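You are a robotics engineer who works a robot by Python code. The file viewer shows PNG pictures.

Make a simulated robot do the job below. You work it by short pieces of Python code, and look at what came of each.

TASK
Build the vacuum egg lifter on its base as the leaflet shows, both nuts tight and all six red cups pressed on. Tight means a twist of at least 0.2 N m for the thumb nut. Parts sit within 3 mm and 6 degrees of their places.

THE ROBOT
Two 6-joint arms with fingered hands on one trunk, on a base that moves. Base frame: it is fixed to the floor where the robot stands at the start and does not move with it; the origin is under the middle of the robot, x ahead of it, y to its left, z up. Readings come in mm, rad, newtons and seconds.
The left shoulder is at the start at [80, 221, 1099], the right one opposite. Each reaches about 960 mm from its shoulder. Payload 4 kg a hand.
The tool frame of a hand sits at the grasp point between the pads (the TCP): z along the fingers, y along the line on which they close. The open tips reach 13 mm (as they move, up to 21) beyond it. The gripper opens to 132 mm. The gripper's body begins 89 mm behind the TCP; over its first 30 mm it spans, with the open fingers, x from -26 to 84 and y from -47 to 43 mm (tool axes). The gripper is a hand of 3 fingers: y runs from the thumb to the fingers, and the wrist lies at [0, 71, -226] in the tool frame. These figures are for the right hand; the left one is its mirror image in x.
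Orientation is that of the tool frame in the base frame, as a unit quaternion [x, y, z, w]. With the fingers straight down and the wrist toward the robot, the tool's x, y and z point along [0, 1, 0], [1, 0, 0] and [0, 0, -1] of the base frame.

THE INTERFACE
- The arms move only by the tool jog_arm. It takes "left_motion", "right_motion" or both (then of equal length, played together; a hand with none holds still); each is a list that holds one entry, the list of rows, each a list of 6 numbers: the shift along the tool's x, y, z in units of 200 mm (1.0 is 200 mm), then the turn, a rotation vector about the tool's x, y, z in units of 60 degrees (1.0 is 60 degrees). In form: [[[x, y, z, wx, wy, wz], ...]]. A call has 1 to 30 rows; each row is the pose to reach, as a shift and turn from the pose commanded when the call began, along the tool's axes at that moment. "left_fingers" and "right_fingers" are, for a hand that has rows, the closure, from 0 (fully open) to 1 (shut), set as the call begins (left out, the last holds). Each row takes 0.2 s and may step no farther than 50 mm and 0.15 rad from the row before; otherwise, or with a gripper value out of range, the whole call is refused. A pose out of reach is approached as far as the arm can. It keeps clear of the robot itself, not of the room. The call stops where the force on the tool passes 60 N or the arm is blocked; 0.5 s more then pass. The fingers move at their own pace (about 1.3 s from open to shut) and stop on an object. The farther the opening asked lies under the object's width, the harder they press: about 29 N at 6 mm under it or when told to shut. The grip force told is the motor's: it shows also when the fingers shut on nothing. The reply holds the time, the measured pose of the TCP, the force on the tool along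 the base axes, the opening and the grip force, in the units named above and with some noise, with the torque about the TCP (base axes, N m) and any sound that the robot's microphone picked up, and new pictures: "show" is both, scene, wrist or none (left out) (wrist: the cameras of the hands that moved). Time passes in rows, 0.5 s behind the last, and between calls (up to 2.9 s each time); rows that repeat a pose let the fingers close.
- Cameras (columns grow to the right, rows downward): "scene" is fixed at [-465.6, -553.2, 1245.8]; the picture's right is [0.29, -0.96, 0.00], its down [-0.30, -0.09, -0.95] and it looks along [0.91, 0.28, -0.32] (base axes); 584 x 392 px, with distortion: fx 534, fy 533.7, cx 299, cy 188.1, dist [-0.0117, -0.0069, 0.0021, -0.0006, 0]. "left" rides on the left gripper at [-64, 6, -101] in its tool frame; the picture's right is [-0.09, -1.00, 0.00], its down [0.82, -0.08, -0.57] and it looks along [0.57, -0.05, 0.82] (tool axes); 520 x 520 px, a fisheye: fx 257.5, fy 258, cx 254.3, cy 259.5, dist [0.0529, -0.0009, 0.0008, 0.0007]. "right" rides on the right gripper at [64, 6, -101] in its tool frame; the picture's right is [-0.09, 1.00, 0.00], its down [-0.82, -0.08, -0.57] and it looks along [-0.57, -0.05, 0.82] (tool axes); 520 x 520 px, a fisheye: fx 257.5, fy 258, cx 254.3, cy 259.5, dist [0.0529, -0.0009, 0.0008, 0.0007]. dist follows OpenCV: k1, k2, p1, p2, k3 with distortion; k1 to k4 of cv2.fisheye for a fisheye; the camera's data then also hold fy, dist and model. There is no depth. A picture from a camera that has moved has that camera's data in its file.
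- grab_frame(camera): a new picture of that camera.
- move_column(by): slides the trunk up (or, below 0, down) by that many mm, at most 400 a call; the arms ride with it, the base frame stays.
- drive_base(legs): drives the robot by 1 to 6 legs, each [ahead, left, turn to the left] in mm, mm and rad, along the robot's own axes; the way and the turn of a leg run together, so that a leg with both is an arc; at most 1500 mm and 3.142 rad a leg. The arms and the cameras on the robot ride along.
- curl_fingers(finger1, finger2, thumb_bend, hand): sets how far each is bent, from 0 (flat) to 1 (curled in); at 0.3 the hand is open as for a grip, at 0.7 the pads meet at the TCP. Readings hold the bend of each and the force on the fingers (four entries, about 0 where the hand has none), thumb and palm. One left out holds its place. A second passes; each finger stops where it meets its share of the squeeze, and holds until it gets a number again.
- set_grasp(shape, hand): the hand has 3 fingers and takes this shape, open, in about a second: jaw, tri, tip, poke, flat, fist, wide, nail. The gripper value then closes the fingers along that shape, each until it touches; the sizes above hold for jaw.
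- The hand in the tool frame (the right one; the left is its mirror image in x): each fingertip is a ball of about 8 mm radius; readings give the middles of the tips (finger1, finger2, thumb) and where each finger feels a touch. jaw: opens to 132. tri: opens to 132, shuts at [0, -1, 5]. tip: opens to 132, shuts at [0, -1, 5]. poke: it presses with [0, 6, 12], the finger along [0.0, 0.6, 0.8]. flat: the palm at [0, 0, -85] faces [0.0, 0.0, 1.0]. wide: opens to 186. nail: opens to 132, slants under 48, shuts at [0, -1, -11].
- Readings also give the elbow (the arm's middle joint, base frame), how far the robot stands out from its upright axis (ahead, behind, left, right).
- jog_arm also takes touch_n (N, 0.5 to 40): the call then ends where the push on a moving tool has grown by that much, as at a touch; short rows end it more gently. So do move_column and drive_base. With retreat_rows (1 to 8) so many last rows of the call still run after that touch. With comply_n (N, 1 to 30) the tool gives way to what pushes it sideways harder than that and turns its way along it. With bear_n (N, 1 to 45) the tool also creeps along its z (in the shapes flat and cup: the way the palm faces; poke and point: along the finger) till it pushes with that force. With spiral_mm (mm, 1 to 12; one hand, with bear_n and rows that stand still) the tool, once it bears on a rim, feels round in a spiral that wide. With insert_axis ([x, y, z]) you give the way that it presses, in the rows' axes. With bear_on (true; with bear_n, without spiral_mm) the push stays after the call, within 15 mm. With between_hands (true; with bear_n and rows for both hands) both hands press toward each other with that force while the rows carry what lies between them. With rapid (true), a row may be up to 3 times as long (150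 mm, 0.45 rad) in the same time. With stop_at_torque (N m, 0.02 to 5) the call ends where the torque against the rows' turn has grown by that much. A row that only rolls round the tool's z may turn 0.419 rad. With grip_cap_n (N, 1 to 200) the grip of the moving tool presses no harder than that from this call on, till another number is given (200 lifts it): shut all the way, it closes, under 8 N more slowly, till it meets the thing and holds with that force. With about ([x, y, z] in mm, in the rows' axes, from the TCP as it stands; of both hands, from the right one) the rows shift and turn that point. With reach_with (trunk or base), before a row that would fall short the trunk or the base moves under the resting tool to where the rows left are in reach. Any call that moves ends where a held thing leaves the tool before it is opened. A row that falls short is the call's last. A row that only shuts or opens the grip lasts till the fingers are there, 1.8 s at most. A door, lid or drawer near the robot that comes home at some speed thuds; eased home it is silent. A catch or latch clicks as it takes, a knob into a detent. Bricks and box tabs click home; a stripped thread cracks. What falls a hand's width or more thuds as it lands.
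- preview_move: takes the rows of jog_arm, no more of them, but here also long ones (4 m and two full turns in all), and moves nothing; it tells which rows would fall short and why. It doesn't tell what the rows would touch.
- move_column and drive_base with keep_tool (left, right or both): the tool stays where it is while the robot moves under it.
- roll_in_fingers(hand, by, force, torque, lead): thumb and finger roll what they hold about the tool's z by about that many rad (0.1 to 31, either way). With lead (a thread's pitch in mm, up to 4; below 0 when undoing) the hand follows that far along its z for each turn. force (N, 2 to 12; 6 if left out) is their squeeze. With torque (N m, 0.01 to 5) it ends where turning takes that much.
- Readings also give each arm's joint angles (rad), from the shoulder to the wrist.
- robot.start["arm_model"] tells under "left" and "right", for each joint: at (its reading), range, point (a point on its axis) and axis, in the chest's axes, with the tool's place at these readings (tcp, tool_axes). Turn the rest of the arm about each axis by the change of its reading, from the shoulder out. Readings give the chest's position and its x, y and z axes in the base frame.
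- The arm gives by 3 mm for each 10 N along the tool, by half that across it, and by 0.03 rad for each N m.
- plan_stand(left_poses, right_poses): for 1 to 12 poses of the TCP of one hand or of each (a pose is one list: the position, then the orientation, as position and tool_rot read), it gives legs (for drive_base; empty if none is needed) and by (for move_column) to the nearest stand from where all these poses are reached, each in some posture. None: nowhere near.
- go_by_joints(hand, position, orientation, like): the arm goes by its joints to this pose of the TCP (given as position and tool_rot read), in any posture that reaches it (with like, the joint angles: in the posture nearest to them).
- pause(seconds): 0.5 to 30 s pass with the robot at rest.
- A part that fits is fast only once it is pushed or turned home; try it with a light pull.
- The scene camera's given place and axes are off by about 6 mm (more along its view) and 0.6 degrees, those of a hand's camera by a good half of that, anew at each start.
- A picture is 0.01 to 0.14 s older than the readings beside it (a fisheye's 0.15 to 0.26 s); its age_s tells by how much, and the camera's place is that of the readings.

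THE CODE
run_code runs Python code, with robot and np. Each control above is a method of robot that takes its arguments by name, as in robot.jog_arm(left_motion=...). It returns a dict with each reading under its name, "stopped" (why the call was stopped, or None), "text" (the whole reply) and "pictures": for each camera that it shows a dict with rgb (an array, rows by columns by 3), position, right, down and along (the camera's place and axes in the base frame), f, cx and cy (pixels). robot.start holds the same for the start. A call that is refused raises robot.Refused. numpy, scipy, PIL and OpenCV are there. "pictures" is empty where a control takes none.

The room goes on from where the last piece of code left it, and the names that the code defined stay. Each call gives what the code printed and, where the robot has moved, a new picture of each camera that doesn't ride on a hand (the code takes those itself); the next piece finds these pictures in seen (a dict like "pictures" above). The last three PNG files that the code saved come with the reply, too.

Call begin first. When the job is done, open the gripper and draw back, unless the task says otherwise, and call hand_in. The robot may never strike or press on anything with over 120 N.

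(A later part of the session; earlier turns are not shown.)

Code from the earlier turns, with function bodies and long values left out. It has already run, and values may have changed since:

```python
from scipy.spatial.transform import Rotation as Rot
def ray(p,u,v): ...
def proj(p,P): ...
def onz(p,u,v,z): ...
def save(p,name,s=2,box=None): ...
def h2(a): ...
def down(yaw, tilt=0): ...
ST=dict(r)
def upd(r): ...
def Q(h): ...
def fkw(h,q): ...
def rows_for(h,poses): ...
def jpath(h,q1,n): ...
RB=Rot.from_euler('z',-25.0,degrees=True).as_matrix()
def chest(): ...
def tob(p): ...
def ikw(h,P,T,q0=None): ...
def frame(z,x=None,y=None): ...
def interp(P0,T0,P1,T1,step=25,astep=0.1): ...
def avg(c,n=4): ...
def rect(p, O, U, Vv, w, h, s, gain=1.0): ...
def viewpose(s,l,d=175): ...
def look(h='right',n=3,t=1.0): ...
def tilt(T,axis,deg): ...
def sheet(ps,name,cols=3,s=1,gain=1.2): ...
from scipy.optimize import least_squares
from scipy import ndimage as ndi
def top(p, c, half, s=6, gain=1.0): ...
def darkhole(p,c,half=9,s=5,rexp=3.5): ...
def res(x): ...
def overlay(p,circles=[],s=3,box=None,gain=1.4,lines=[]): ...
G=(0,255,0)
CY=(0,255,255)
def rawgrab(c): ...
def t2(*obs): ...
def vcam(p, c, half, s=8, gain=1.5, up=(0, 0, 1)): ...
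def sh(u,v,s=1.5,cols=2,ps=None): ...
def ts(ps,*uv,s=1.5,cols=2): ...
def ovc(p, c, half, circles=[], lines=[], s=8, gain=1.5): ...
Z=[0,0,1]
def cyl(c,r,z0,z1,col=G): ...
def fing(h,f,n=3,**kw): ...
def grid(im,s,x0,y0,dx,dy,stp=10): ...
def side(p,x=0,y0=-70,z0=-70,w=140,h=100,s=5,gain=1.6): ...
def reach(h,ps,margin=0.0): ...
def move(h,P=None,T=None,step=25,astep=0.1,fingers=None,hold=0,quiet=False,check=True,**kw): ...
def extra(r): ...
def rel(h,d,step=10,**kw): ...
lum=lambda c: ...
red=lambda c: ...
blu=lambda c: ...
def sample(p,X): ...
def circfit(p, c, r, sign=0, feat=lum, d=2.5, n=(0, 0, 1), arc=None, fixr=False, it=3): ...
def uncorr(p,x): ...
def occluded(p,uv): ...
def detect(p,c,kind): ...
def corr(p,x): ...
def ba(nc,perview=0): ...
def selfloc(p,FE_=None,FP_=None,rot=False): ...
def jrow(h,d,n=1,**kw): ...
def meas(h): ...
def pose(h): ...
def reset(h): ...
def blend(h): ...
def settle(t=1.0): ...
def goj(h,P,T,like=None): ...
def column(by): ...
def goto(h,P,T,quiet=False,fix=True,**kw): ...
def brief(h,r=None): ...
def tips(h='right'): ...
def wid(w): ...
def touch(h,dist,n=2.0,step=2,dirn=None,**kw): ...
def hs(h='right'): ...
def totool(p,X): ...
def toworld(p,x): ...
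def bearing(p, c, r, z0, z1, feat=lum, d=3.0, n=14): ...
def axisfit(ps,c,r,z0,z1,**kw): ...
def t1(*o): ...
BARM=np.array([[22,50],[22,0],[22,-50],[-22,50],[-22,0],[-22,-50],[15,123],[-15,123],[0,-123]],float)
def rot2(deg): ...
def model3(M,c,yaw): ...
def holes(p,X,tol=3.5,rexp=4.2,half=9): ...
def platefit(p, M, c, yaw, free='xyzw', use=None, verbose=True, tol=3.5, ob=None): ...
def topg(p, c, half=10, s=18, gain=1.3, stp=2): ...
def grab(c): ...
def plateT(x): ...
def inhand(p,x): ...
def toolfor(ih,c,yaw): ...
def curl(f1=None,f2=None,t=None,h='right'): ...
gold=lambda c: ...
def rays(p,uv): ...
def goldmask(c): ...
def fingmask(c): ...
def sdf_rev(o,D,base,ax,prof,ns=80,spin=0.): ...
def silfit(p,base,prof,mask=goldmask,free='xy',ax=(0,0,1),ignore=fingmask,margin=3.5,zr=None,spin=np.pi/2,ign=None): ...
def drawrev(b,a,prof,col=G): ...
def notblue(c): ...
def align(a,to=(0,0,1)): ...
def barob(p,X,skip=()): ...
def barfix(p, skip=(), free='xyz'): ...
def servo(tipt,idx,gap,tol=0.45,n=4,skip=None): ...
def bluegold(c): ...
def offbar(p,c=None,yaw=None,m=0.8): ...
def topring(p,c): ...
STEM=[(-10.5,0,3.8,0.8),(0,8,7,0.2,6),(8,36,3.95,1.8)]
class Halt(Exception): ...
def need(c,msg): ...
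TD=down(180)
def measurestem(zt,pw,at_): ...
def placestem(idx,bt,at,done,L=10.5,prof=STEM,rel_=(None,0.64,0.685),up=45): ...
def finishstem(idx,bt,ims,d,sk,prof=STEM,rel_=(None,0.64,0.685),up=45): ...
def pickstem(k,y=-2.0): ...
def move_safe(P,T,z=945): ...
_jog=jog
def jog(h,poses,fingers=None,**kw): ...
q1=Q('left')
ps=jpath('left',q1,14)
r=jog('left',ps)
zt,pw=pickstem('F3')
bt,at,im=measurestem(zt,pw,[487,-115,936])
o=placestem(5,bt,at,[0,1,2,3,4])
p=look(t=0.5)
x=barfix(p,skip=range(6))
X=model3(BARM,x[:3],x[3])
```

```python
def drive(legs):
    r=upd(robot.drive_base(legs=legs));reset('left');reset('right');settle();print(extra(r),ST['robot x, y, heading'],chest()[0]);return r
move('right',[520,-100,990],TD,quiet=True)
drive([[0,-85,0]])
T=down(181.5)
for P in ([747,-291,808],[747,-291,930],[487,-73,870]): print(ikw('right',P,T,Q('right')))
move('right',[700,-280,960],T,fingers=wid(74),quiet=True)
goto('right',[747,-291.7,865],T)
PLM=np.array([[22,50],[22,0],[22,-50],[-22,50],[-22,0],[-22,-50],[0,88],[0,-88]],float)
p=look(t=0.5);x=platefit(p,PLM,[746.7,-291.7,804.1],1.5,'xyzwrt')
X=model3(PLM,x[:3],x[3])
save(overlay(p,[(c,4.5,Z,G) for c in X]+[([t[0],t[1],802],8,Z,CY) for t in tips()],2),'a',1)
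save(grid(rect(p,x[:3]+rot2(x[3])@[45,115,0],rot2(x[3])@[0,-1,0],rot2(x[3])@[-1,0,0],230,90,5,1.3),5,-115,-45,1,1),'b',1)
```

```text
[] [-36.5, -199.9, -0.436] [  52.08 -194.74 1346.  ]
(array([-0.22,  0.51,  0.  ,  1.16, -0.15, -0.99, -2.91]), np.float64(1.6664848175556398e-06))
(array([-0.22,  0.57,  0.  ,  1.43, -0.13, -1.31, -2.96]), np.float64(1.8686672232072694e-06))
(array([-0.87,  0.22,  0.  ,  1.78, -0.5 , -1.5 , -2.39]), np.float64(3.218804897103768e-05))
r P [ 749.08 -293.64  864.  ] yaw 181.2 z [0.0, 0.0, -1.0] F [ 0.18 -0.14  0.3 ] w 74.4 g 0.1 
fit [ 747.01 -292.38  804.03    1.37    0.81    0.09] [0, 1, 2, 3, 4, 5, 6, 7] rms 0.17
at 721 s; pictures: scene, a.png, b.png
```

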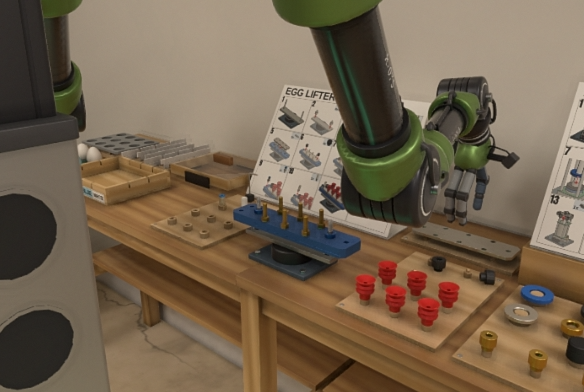

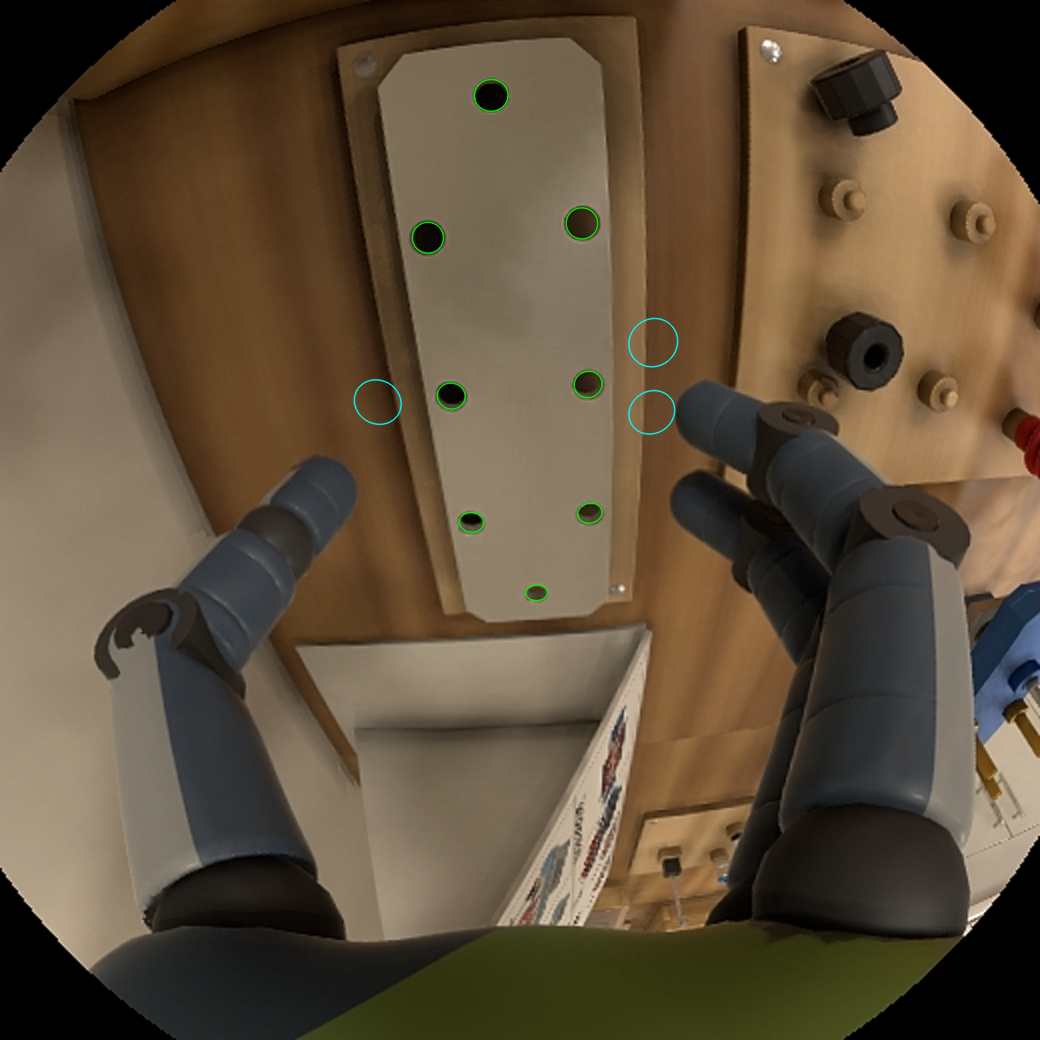

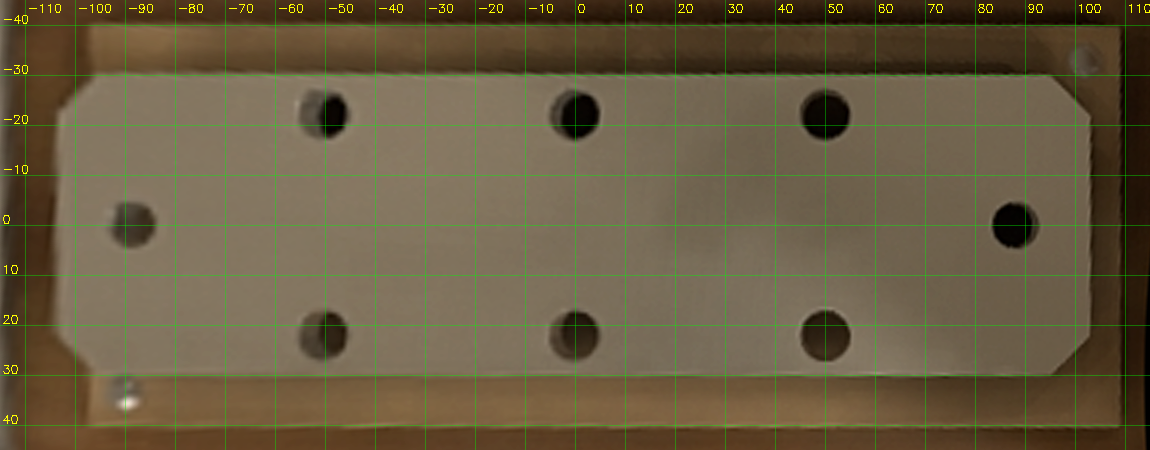

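```python
def edgefit(p,x,segs,circs,free='xyzwrt',d0=2.0,verbose=True,ign=None):
    # segs: [(a0,l0,a1,l1)], circs: [(a,l,r)] (near rims only); x = pose as in platefit
    x=np.array(x,float);keys='xyzwrt';idx=[keys.index(k) for k in free]
    for d in (d0,1.2,0.9):
        R=plateT(x);pts=[];nr=[]
        for a0,l0,a1,l1 in segs:
            v=np.array([a1-a0,l1-l0,0.]);L=np.linalg.norm(v);n=np.array([v[1],-v[0],0])/L
            for t in np.linspace(0,1,max(3,int(L/3))): pts.append(np.array([a0,l0,0])+v*t);nr.append(n)
        cl=R.T@(p['position']-x[:3])
        for a,l,r in circs:
            th0=np.arctan2(cl[1]-l,cl[0]-a)
            for t in th0+np.linspace(-1.5,1.5,14): n=np.array([np.cos(t),np.sin(t),0]);pts.append(np.array([a,l,0])+r*n);nr.append(n)
        pts=np.array(pts);nr=np.array(nr);ss=np.linspace(-d,d,33)
        X=(pts[:,None]+ss[None,:,None]*nr[:,None])@R.T+x[:3];im=sample(p,X)
        g=np.linalg.norm(ndi.gaussian_filter1d(im,2,axis=1,order=1,mode='nearest'),axis=2);j=g.argmax(1)
        uv=proj(p,X[np.arange(len(j)),j]);con=np.linalg.norm(im[:,0]-im[:,-1],axis=1)
        ok=(j>1)&(j<31)&(con>14)&(uv.min(1)>3)&(uv.max(1)<516)&(np.hypot(uv[:,0]-254,uv[:,1]-259)<295)&(uv[:,1]<450)
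        if ign is not None: ok&=~ign[np.clip(uv[:,1].round().astype(int),0,519),np.clip(uv[:,0].round().astype(int),0,519)]
        u0=proj(p,pts@R.T+x[:3]);tg=proj(p,(pts+0.1*np.cross([0,0,1],nr))@R.T+x[:3])-u0;nn=np.c_[tg[:,1],-tg[:,0]];nn/=np.linalg.norm(nn,axis=1,keepdims=True)
        def f(y):
            z=x.copy();z[idx]=y;return ((proj(p,pts[ok]@plateT(z).T+z[:3])-uv[ok])*nn[ok]).sum(1)
        s=least_squares(f,x[idx],loss='cauchy',f_scale=0.3);x[idx]=s.x
    if verbose: print('edge',x,int(ok.sum()),'med %.2f'%np.median(abs(s.fun)))
    return x
PSEG=[(30,-94,30,94),(-30,-94,-30,94),(-21,103.3,21,103.3),(-21,-103.3,21,-103.3)]
PCIR=[(a,l,5 if abs(l)<80 else 4.7) for a,l in PLM]
x=edgefit(p,x,PSEG,PCIR);x=edgefit(p,np.r_[x[:4],0,0],PSEG,PCIR,'xyzw')
T=down(180+x[3])
r=move('right',np.r_[x[:2],825],T,step=5,touch_n=3,fingers=wid(70));need(not r['stopped'],'touch')
r=move('right',np.r_[x[:2],805.3],T,step=2,touch_n=2.5);need(not r['stopped'],'touch')
p=look();x=edgefit(p,x,PSEG,PCIR,'xyzw');print(totool(p,x[:3]));hs()
save(p,'a',1.5)
```

```text
edge [ 747.09 -292.32  804.75    1.35   -0.04    0.09] 264 med 0.19
edge [ 747.1  -292.32  804.76    1.33    0.      0.  ] 264 med 0.17
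r P [ 747.22 -292.96  823.4 ] yaw 181.2 z [0.0, 0.0, -1.0] F [0.19 0.53 0.7 ] w 70.2 g 0.2 []
r P [ 747.97 -293.16  804.2 ] yaw 181.2 z [-0.001, -0.002, -1.0] F [ 0.3  -0.63 -0.4 ] w 70.2 g 0.1 []
edge [ 747.87 -292.95  804.41    1.25    0.      0.  ] 233 med 0.16
[ 0.35 -0.22 -0.21]
  w 70.2 g 0.1 ff [0.0, 0.0, 0.1, 0.0, 0.1, 0.0] tips [[11.9, 42.6, 4.8], [-11.6, 42.6, 5.4], [0.5, -43.8, 4.2]] F [ 0.81  0.16 -0.3 ] Tq [-0.01 -0.04  0.01]
at 727 s; pictures: scene, a.png
```

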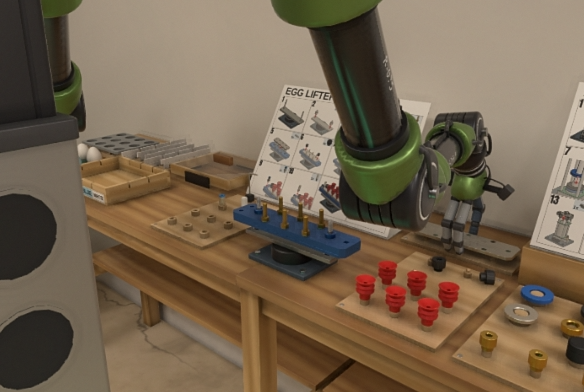

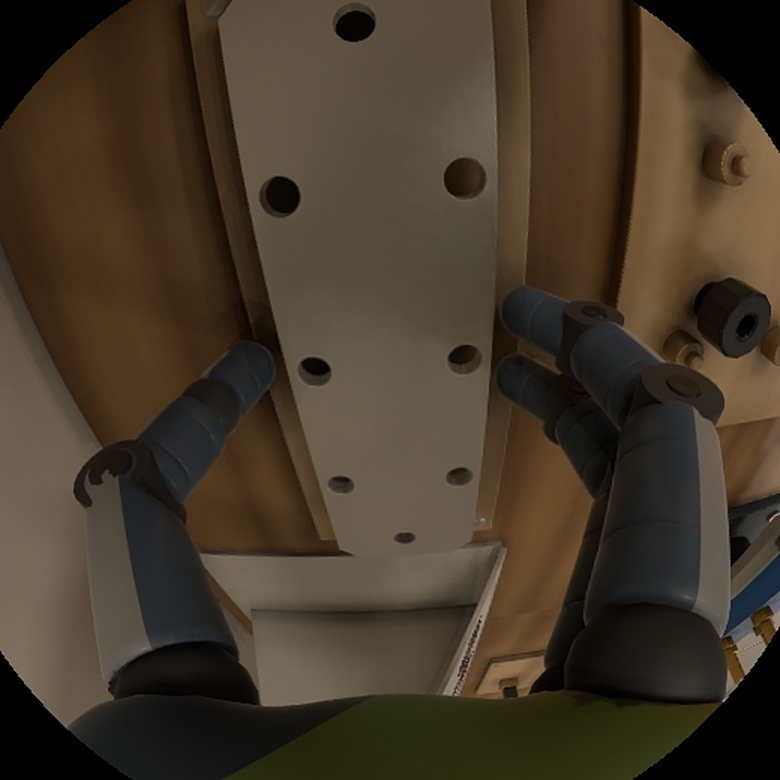

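```python
r=fing('right',1.0,8,grip_cap_n=20);hs()
p=look();x=edgefit(p,x,PSEG,PCIR);ih=inhand(p,x);print(ih[0])
rel('right',[0,0,15],step=3);p=look();hs()
def fromhand(p,ih):
    P,T=p['pose'];R=T@ih[1];yaw=np.degrees(np.arctan2(R[1,0],R[0,0]));v=np.degrees(Rot.from_matrix(R@rot2(yaw).T).as_rotvec())
    return np.r_[P+T@ih[0],yaw,v[1],v[0]]
x=edgefit(p,fromhand(p,ih),PSEG,PCIR,d0=3);ih=inhand(p,x);print(ih[0])
save(overlay(p,[(x[:3]+plateT(x)@[a,l,0],r,plateT(x)[:,2],G) for a,l,r in PCIR],2),'a',1)
```

```text
w 12.6 g 20.0 ff [6.0, 5.9, 0.0, 0.1, 13.8, 0.0] tips [[11.5, 10.0, 3.0], [-12.2, 9.1, 3.1], [0.1, -5.9, 0.1]] F [-0.59 -0.16  3.8 ] Tq [-0.   -0.02 -0.01]
edge [ 747.44 -292.28  806.2     0.42   -0.14   -1.44] 22 med 0.11
[-0.03  0.04  0.64]
r P [ 749.08 -291.98  819.1 ] yaw 181.2 z [0.0, 0.0, -1.0] F [ 0.51  0.57 -2.1 ] w 10.9 g 20.1 []
  w 10.9 g 20.0 ff [5.6, 5.6, 0.0, 0.0, 13.1, 0.1] tips [[11.5, 10.0, 3.0], [-11.8, 9.3, 2.8], [0.1, -5.9, 0.1]] F [-0.46 -0.43 -1.5 ] Tq [0.   0.   0.01]
edge [ 747.15 -293.53  824.13   -0.16   -8.73   -4.6 ] 77 med 0.20
[ 1.87  0.4  -5.1 ]
at 733 s; pictures: scene, a.png
```

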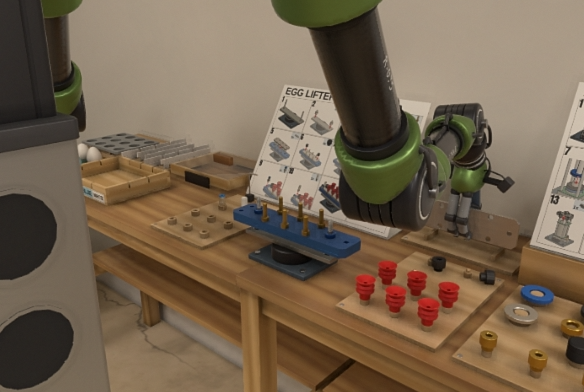

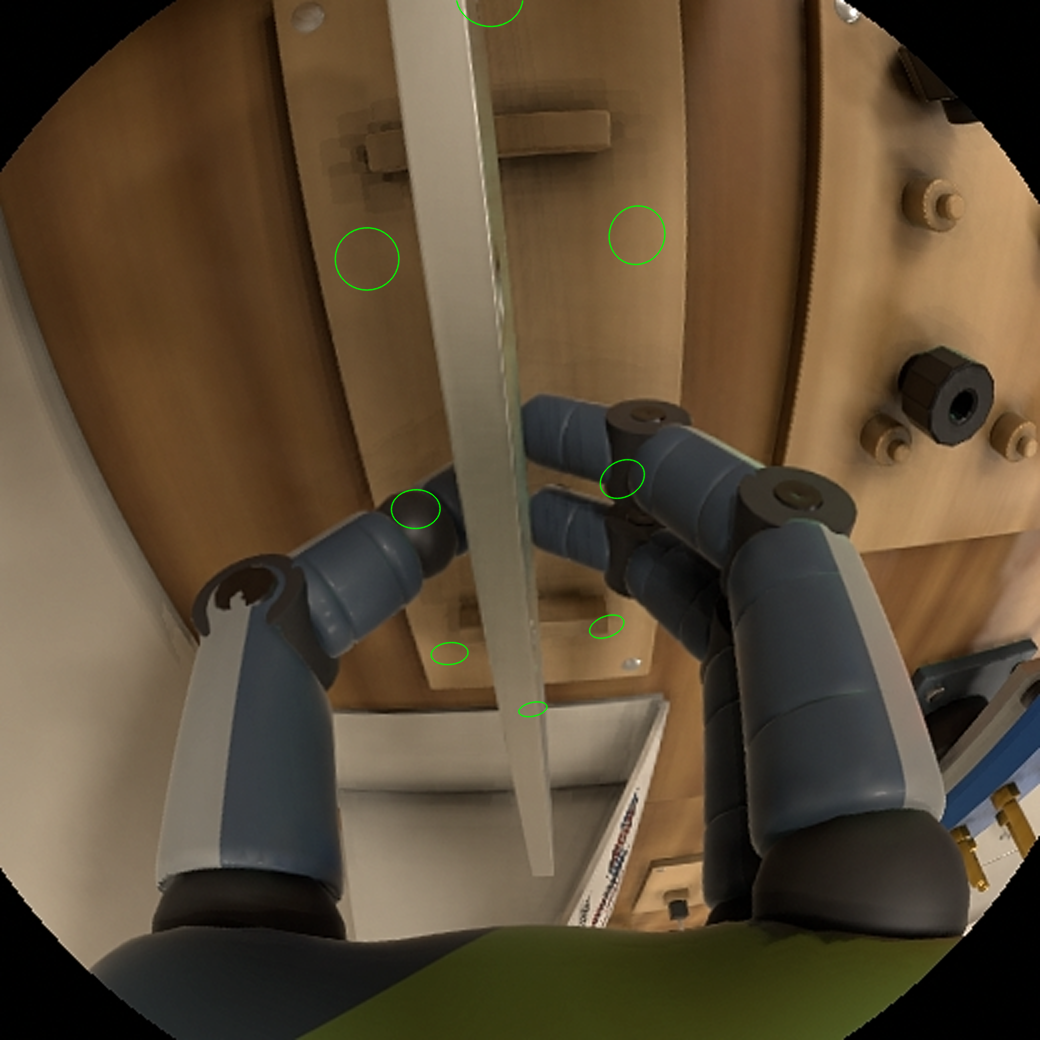

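```python
PF=p;P,T=p['pose'];cam=totool(p,p['position']);print('cam',cam)
def tray_(u,v):
    o,d=ray(p,h2(u),h2(v));return T.T@d
for nm,uv in (('top L',(413,200)),('top R',(489,200)),('face R',(503,200)),('top L',(455,470)),('top R',(513,470)),('face R',(526,470)),('end L',(532,876)),('end R',(554,875))):
    d=tray_(*uv);print(nm,d,'y/z %.3f'%(d[1]/d[2]),[np.round(cam+d*(z-cam[2])/d[2],1).tolist() for z in (-55,5)])
for nm,uv in (('rail R',[(367,138),(369,170),(609,112),(610,146)]),('rail L',[(462,612),(462,628),(607,604),(607,620)])):
    print(nm,[np.round(onz(p,h2(u),h2(v),799),1).tolist() for u,v in uv])
S=avg('scene',5);save(S,'a',7,(400,170,540,270));save(p,'b',4,(170,20,330,300))
```

```text
cam [ 58.96   2.61 -95.08]
top L [ 0.01 -0.17  0.99] y/z -0.168 [[59.4, -4.1, -55.0], [60.2, -14.2, 5.0]]
top R [-0.01 -0.03  1.  ] y/z -0.032 [[58.8, 1.3, -55.0], [58.4, -0.6, 5.0]]
face R [-0.01 -0.01  1.  ] y/z -0.007 [[58.7, 2.3, -55.0], [58.2, 1.9, 5.0]]
top L [-0.48 -0.14  0.86] y/z -0.167 [[36.6, -4.1, -55.0], [3.0, -14.1, 5.0]]
top R [-0.5  -0.03  0.87] y/z -0.038 [[36.1, 1.1, -55.0], [1.8, -1.2, 5.0]]
face R [-0.5  -0.01  0.87] y/z -0.009 [[36.0, 2.3, -55.0], [1.5, 1.7, 5.0]]
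end L [-0.96 -0.04  0.28] y/z -0.161 [[-80.4, -3.9, -55.0], [-289.0, -13.5, 5.0]]
end R [-0.96 -0.01  0.28] y/z -0.021 [[-80.5, 1.8, -55.0], [-289.4, 0.5, 5.0]]
rail R [[773.5, -366.2, 799.0], [773.9, -359.4, 799.0], [724.4, -367.5, 799.0], [724.4, -360.3, 799.0]]
rail L [[768.5, -234.7, 799.0], [769.5, -227.3, 799.0], [722.5, -234.7, 799.0], [722.1, -227.3, 799.0]]
at 733 s; pictures: a.png, b.png
```

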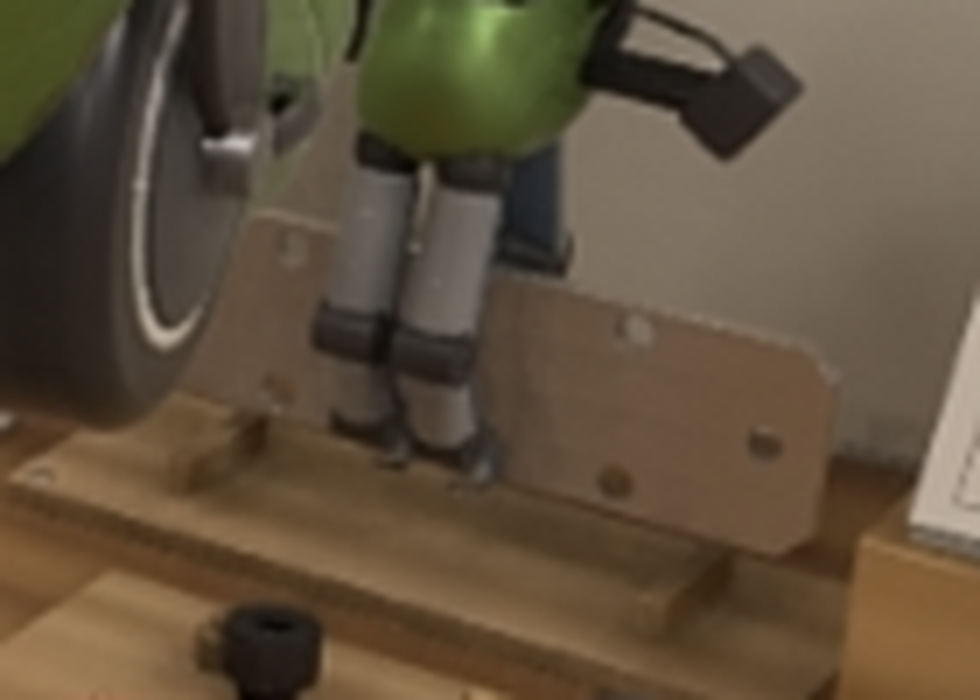

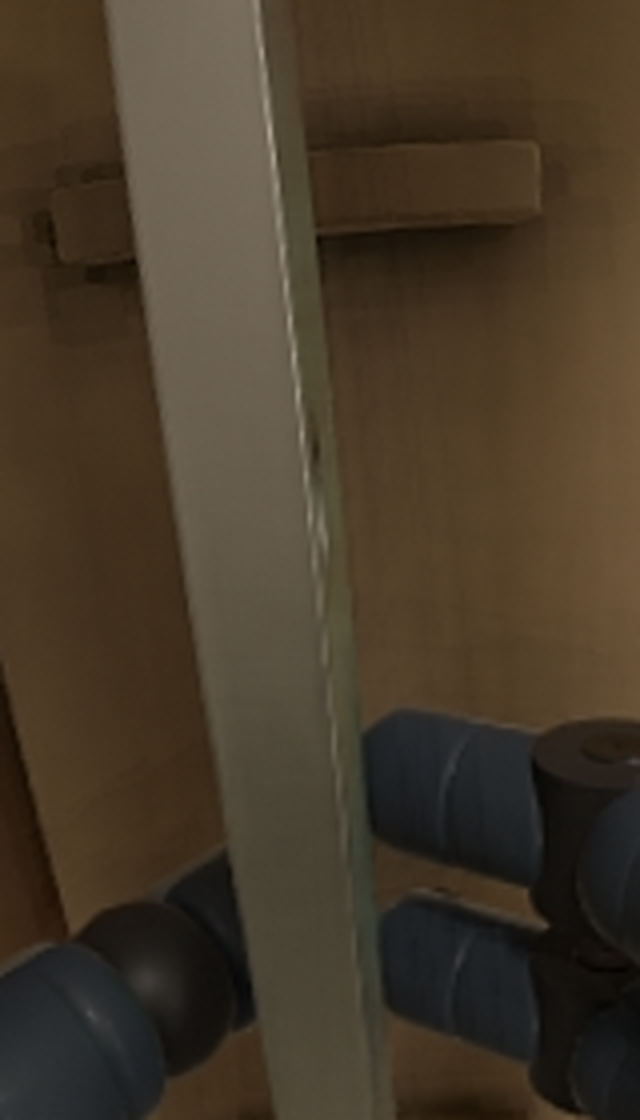

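```python
print(ST['right_bend'])
T0=down(181.3);T1=tilt(T0,T0[:,0],10)
print('z axis',T1[:,2])
E=np.array([0,-1.2,5.0])
goto('right',np.array([768,-293.5,808])-T1@E,T1,step=4,astep=0.03,fix=False);hs()
r=touch('right',12,2,0.7);hs()
p=look(t=0.5);print(toworld(p,E));save(p,'a',1.5)
```

```text
[0.7, 0.7, 0.68]
z axis [ 0.17  0.   -0.98]
r P [ 766.53 -293.67  813.7 ] yaw 181.1 z [0.172, 0.008, -0.985] F [ 1.03 -0.07 -2.6 ] w 9.1 g 20.3 
  w 9.1 g 20.3 ff [6.1, 6.0, 0.0, 0.0, 14.0, 0.0] tips [[12.8, 7.7, 2.3], [-11.7, 8.0, 3.4], [-0.1, -6.9, 1.1]] F [ 1.03 -0.07 -2.6 ] Tq [ 0.03  0.   -0.03]
r P [ 765.88 -294.41  809.3 ] yaw 181.3 z [0.172, 0.008, -0.985] F [-0.1  -0.27  0.  ] w 7.1 g 19.9 ["stopped in row 7 (right hand): the force on the tool changed by as much as was asked; the commanded pose now lies on the row's line, as far along as the tool got"]
  w 7.1 g 19.9 ff [6.4, 6.2, 0.1, 0.0, 15.1, 0.1] tips [[12.8, 7.7, 2.3], [-11.7, 8.0, 3.4], [0.1, -6.6, 0.6]] F [-0.1  -0.27  0.  ] Tq [-0.03 -0.01  0.  ]
[ 767.29 -293.89  804.16]
at 738 s; pictures: scene, a.png
```

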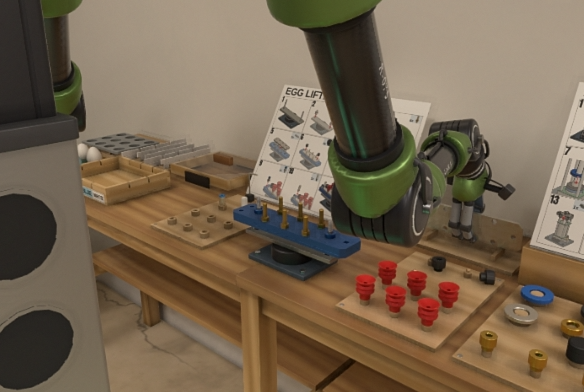

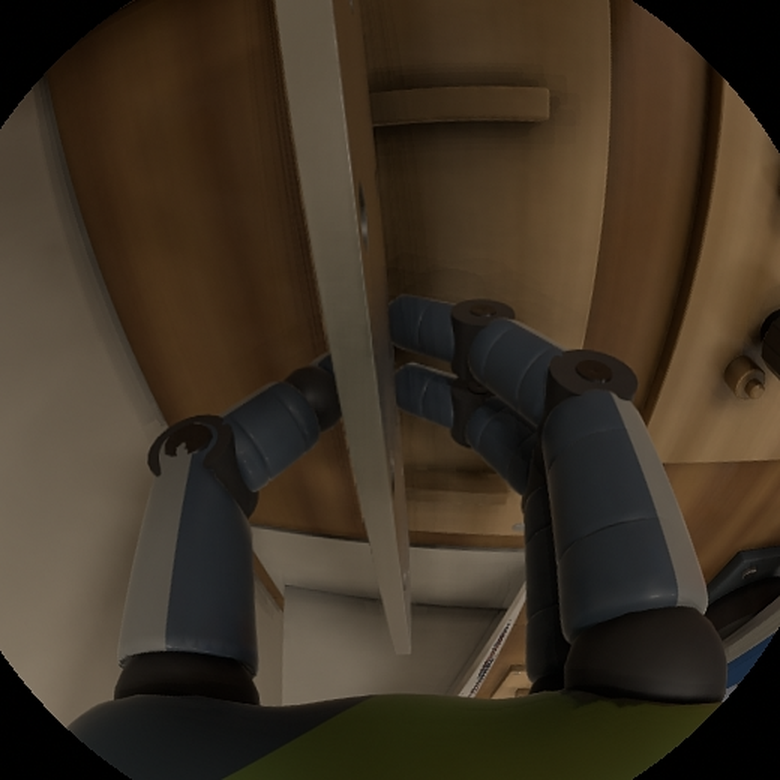

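```python
r=settle(2);hs()
rel('right',[0,0,-1.2],quiet=True);r=settle(2);brief('right');hs();print(ST['right_bend'])
p=look(t=0.5);T=p['pose'][1];cam=totool(p,p['position'])
S=avg('scene',5);save(S,'a',7,(400,170,540,270));save(p,'b',4,(170,0,400,280))
```

```text
w 7.1 g 19.9 ff [6.4, 6.4, 0.0, 0.0, 15.2, 0.1] tips [[12.8, 7.7, 2.3], [-11.7, 8.0, 3.4], [0.1, -6.6, 0.6]] F [ 0.45 -0.01 -0.2 ] Tq [-0.01 -0.   -0.01]
r P [ 766.68 -294.48  808.8 ] yaw 181.1 z [0.172, 0.008, -0.985] F [-0.28  1.3  -0.4 ] w 7.1 g 20.0 
  w 7.1 g 20.0 ff [6.6, 6.2, 0.0, 0.0, 15.3, 0.1] tips [[12.8, 7.7, 2.3], [-11.7, 8.0, 3.4], [0.1, -6.6, 0.6]] F [-0.28  1.3  -0.4 ] Tq [-0.01  0.02  0.  ]
[0.71, 0.71, 0.76]
at 743 s; pictures: scene, a.png, b.png
```

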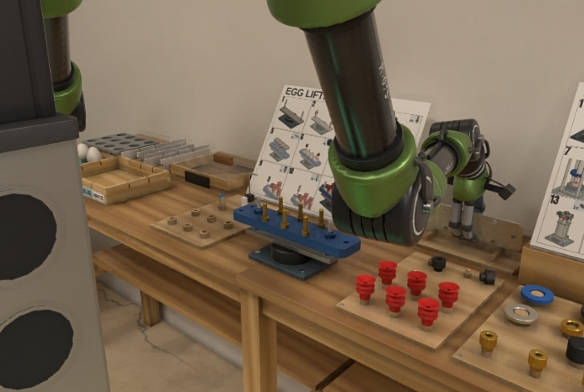

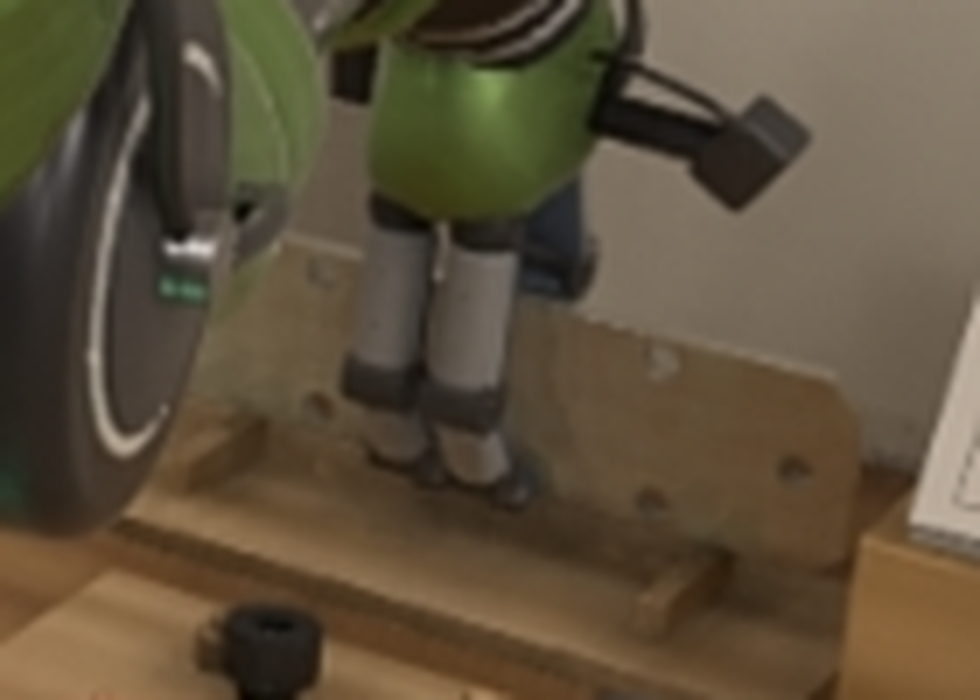

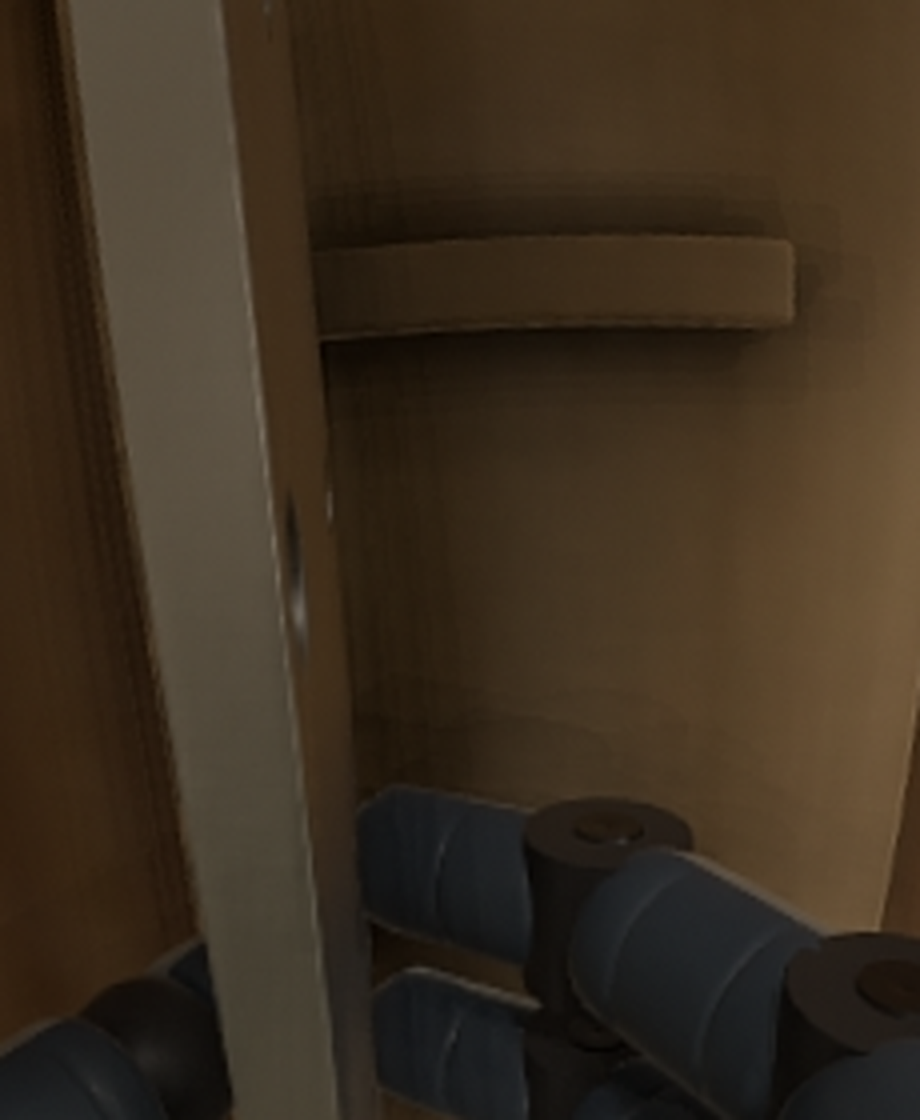

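```python
r=touch('right',3,2.5,0.5);hs()
ims=[]
for b in ((0.68,0.68,0.71),(0.65,0.65,0.70),(0.62,0.62,0.70)):
    r=curl(*b);print(extra(r));hs();ims.append(grab('right'))
sheet(ims,'a',3,1,1.5)
```

```text
r P [ 765.51 -294.8   808.9 ] yaw 181.1 z [0.172, 0.008, -0.985] F [1.06 1.04 0.6 ] w 7.0 g 20.3 ["stopped in row 4 (right hand): the force on the tool changed by as much as was asked; the commanded pose now lies on the row's line, as far along as the tool got"]
  w 7.0 g 20.3 ff [6.4, 6.3, 0.1, 0.1, 16.5, 0.1] tips [[12.8, 7.7, 2.3], [-11.7, 8.0, 3.4], [0.4, -6.9, 0.5]] F [1.06 1.04 0.6 ] Tq [-0.02 -0.01  0.03]
[]
  w 7.5 g 1.7 ff [1.5, 0.3, 0.0, 0.0, 1.3, 0.0] tips [[11.9, 12.1, 4.5], [-12.7, 11.7, 5.3], [-0.3, -7.9, 4.1]] F [-0.37 -0.39 -0.3 ] Tq [0.05 0.   0.02]
[]
  w 11.5 g 0.1 ff [0.0, 0.0, 0.0, 0.1, 0.1, 0.0] tips [[11.5, 17.3, 4.3], [-11.0, 16.1, 4.8], [0.3, -6.7, 3.2]] F [-0.01 -0.22  0.6 ] Tq [0.   0.02 0.01]
[]
  w 17.7 g 0.2 ff [0.0, 0.0, 0.0, 0.1, 0.0, 0.0] tips [[11.4, 20.8, 4.7], [-11.7, 21.5, 5.5], [0.2, -9.4, 3.9]] F [ 0.53 -0.42  0.1 ] Tq [-0.01 -0.02 -0.02]
at 749 s; pictures: scene, a.png
```

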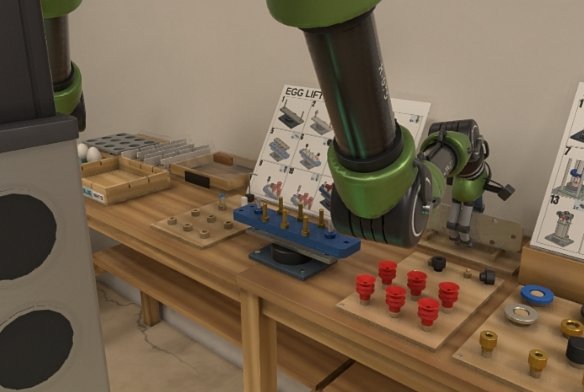

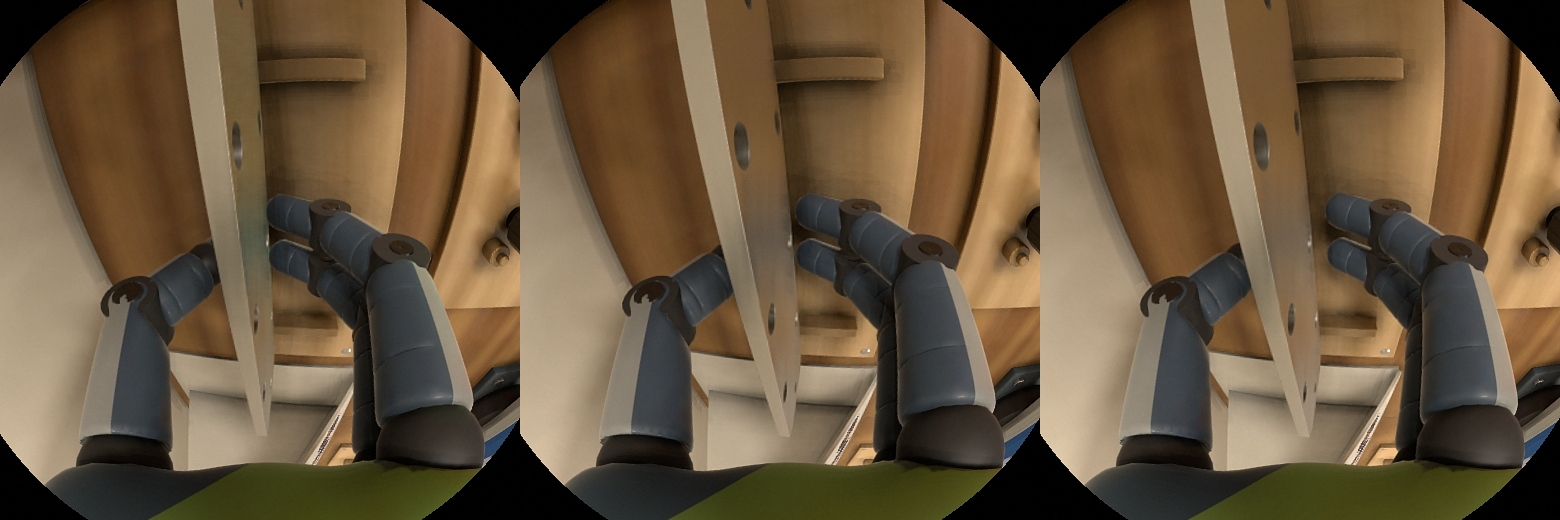

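```python
P,_=pose('right');print(P)
ims=[]
move('right',[769,-294,812],T0,step=1.5,astep=0.03);ims.append(look(n=1))
move('right',[769,-294,835],T0,step=3);ims.append(look(n=1))
move('right',[761,-294,835],T0,step=0.7);ims.append(look(n=1));hs()
sheet(ims,'a',3,1,1.5)
```

```text
[ 765.51 -294.8   808.9 ]
r P [ 768.1  -293.26  812.8 ] yaw 181.5 z [0.004, -0.005, -1.0] F [-0.22  0.23  0.  ] w 17.6 g 0.0 []
r P [ 770.14 -293.85  833.5 ] yaw 181.6 z [-0.001, -0.002, -1.0] F [-0.1  -0.27 -0.5 ] w 17.6 g 0.1 []
r P [ 761.39 -293.3   835.8 ] yaw 180.9 z [-0.003, -0.001, -1.0] F [0.82 0.38 0.  ] w 17.6 g 0.0 []
  w 18.0 g 0.3 ff [0.2, 0.3, 0.0, 0.1, 0.0, 0.1] tips [[11.4, 20.8, 4.7], [-12.1, 22.7, 6.4], [0.2, -9.4, 3.9]] F [ 0.66 -0.47  0.4 ] Tq [-0.02 -0.01 -0.03]
at 758 s; pictures: scene, a.png
```

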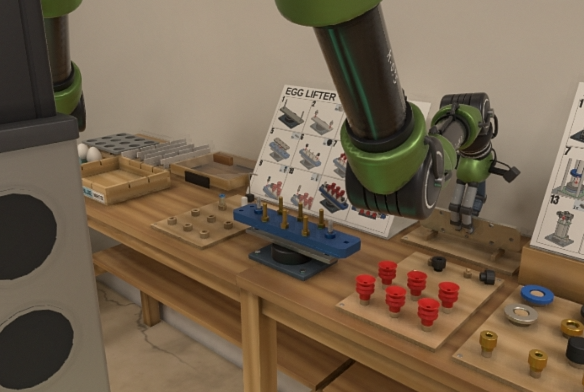

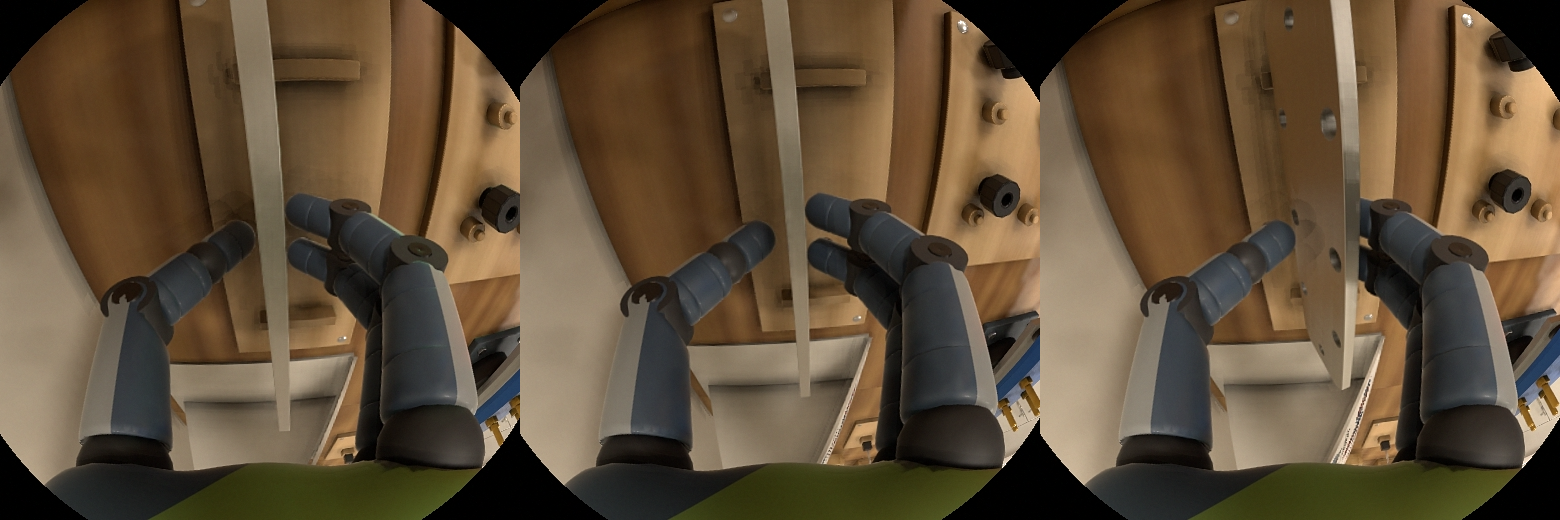

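```python
def fb(y): return 0.7-(y-8)/165.
ims=[]
for a_,z_,y_ in ((766,834,28),(769,828,37),(770,820,44),(770,812,49),(770,804,52)):
    curl(fb(y_),fb(y_),0.69);r=move('right',[a_,-294,z_],T0,step=1.2,touch_n=3,quiet=True);hs();ims.append(look(n=1,t=0.5))
    if r['stopped']: break
sheet(ims,'a',3,1,1.5)
```

```text
w 26.5 g 0.1 ff [0.0, 0.0, 0.0, 0.0, 0.0, 0.0] tips [[12.0, 28.7, 5.9], [-11.5, 29.7, 5.5], [0.2, -9.4, 3.9]] F [-0.63 -0.3  -0.8 ] Tq [-0.01  0.03 -0.01]
  w 34.3 g 0.0 ff [0.0, 0.0, 0.0, 0.0, 0.1, 0.0] tips [[12.3, 37.3, 5.1], [-12.6, 37.6, 5.2], [0.2, -9.4, 3.9]] F [0.82 0.38 1.4 ] Tq [-0.01  0.   -0.03]
  w 40.5 g 0.0 ff [0.1, 0.0, 0.1, 0.0, 0.0, 0.0] tips [[12.5, 43.4, 5.4], [-12.1, 43.5, 5.1], [0.2, -9.4, 3.9]] F [-0.24 -0.66  0.6 ] Tq [-0.02  0.04 -0.03]
r P [ 771.84 -294.17  817.5 ] yaw 181.0 z [-0.002, 0.001, -1.0] F [-0.21  0.45  2.9 ] w 46.5 g 1.7 ["stopped in row 6 (right hand): the force on the tool changed by as much as was asked; the commanded pose now lies on the row's line, as far along as the tool got"]
  w 46.5 g 1.7 ff [0.0, 0.0, 0.0, 0.0, 2.7, 0.0] tips [[11.8, 48.9, 6.6], [-12.5, 49.3, 4.7], [0.3, -11.0, 5.1]] F [-0.21  0.45  2.9 ] Tq [-0.01 -0.06 -0.01]
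at 771 s; pictures: scene, a.png
```

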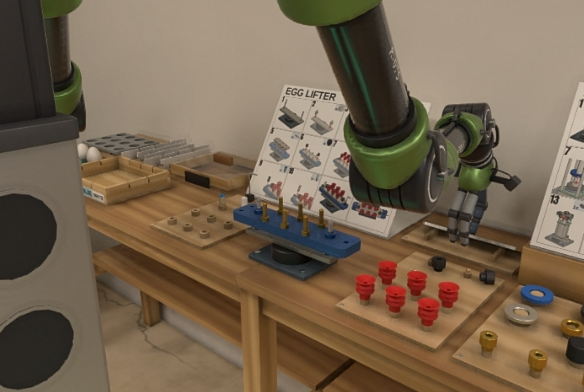

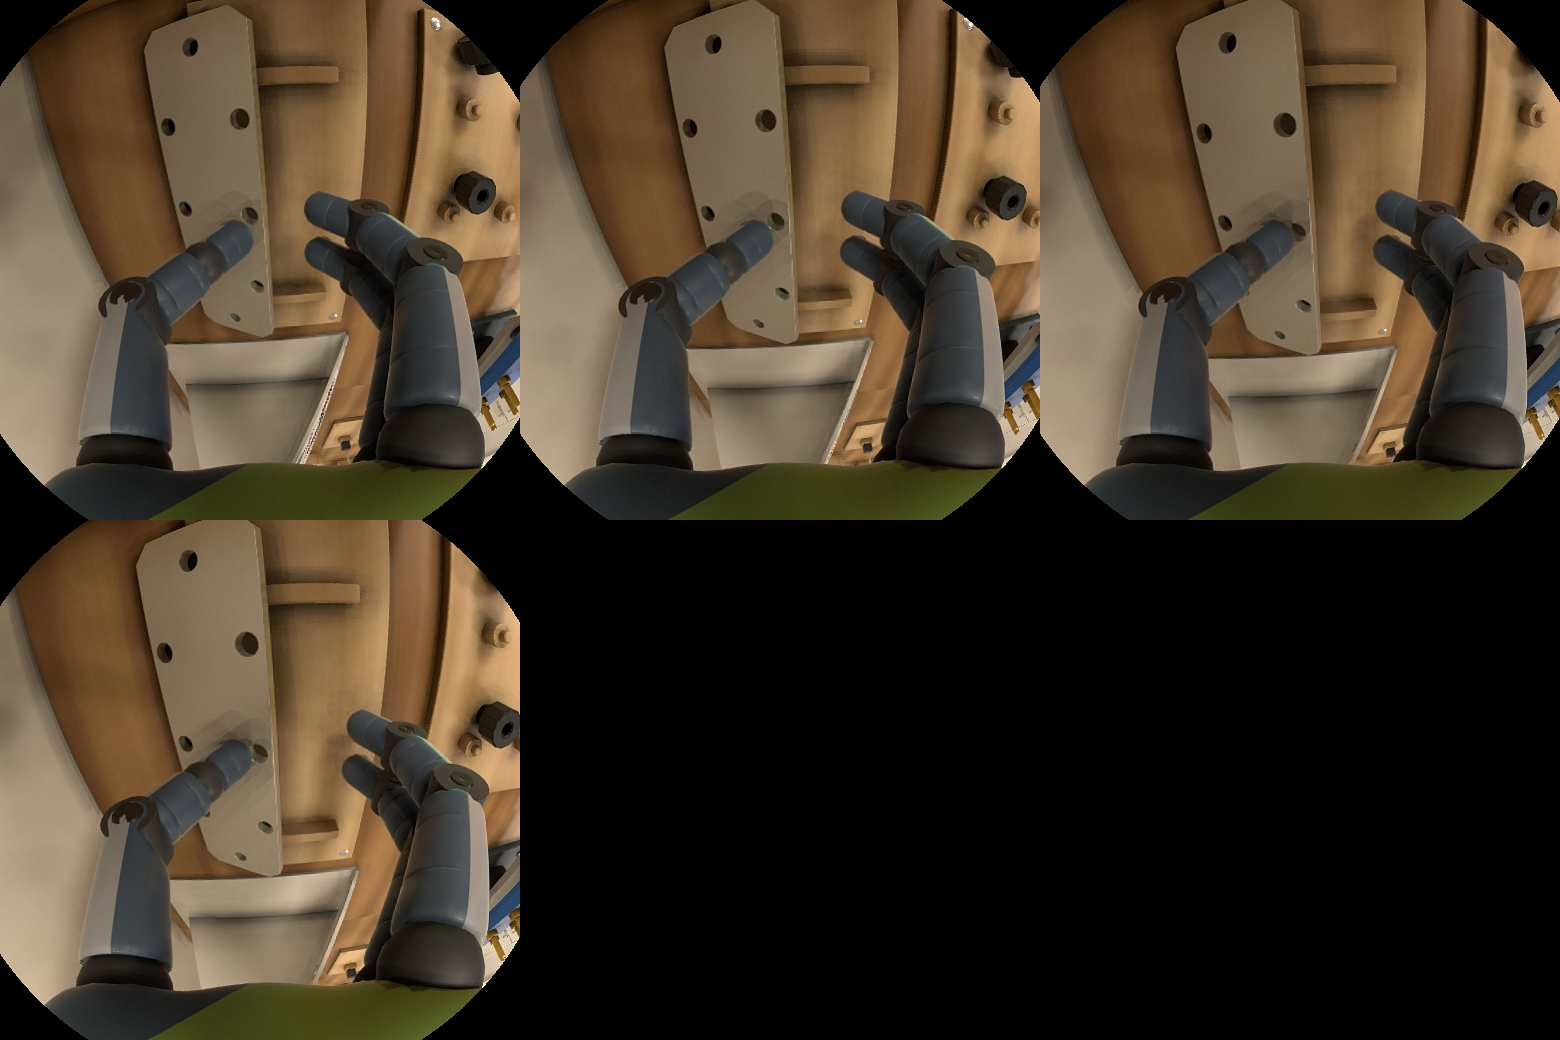

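```python
rel('right',[0,0,45],step=5,quiet=True);fing('right',wid(80),2)
goto('right',[785,-294,865],T0);p=look(t=0.5)
best=None
for a0 in (788,792,796):
    x=edgefit(p,[a0,-294,795,1.3,22,0],PSEG,PCIR,d0=5,verbose=False);x=edgefit(p,x,PSEG,PCIR)
save(overlay(p,[(x[:3]+plateT(x)@[a,l,0],r,plateT(x)[:,2],G) for a,l,r in PCIR],2),'a',1)
S=avg('scene',5);save(S,'b',7,(400,190,540,280))
```

```text
r P [ 785.2  -294.67  863.7 ] yaw 181.5 z [0.004, -0.005, -1.0] F [ 0.06 -1.08 -0.3 ] w 80.5 g 0.1 
edge [ 790.56 -292.2   796.41    1.29   24.05   -0.4 ] 259 med 0.21
edge [ 790.56 -292.21  796.42    1.29   24.06   -0.37] 259 med 0.21
edge [ 790.57 -292.21  796.41    1.27   24.08   -0.4 ] 259 med 0.20
at 778 s; pictures: scene, a.png, b.png
```

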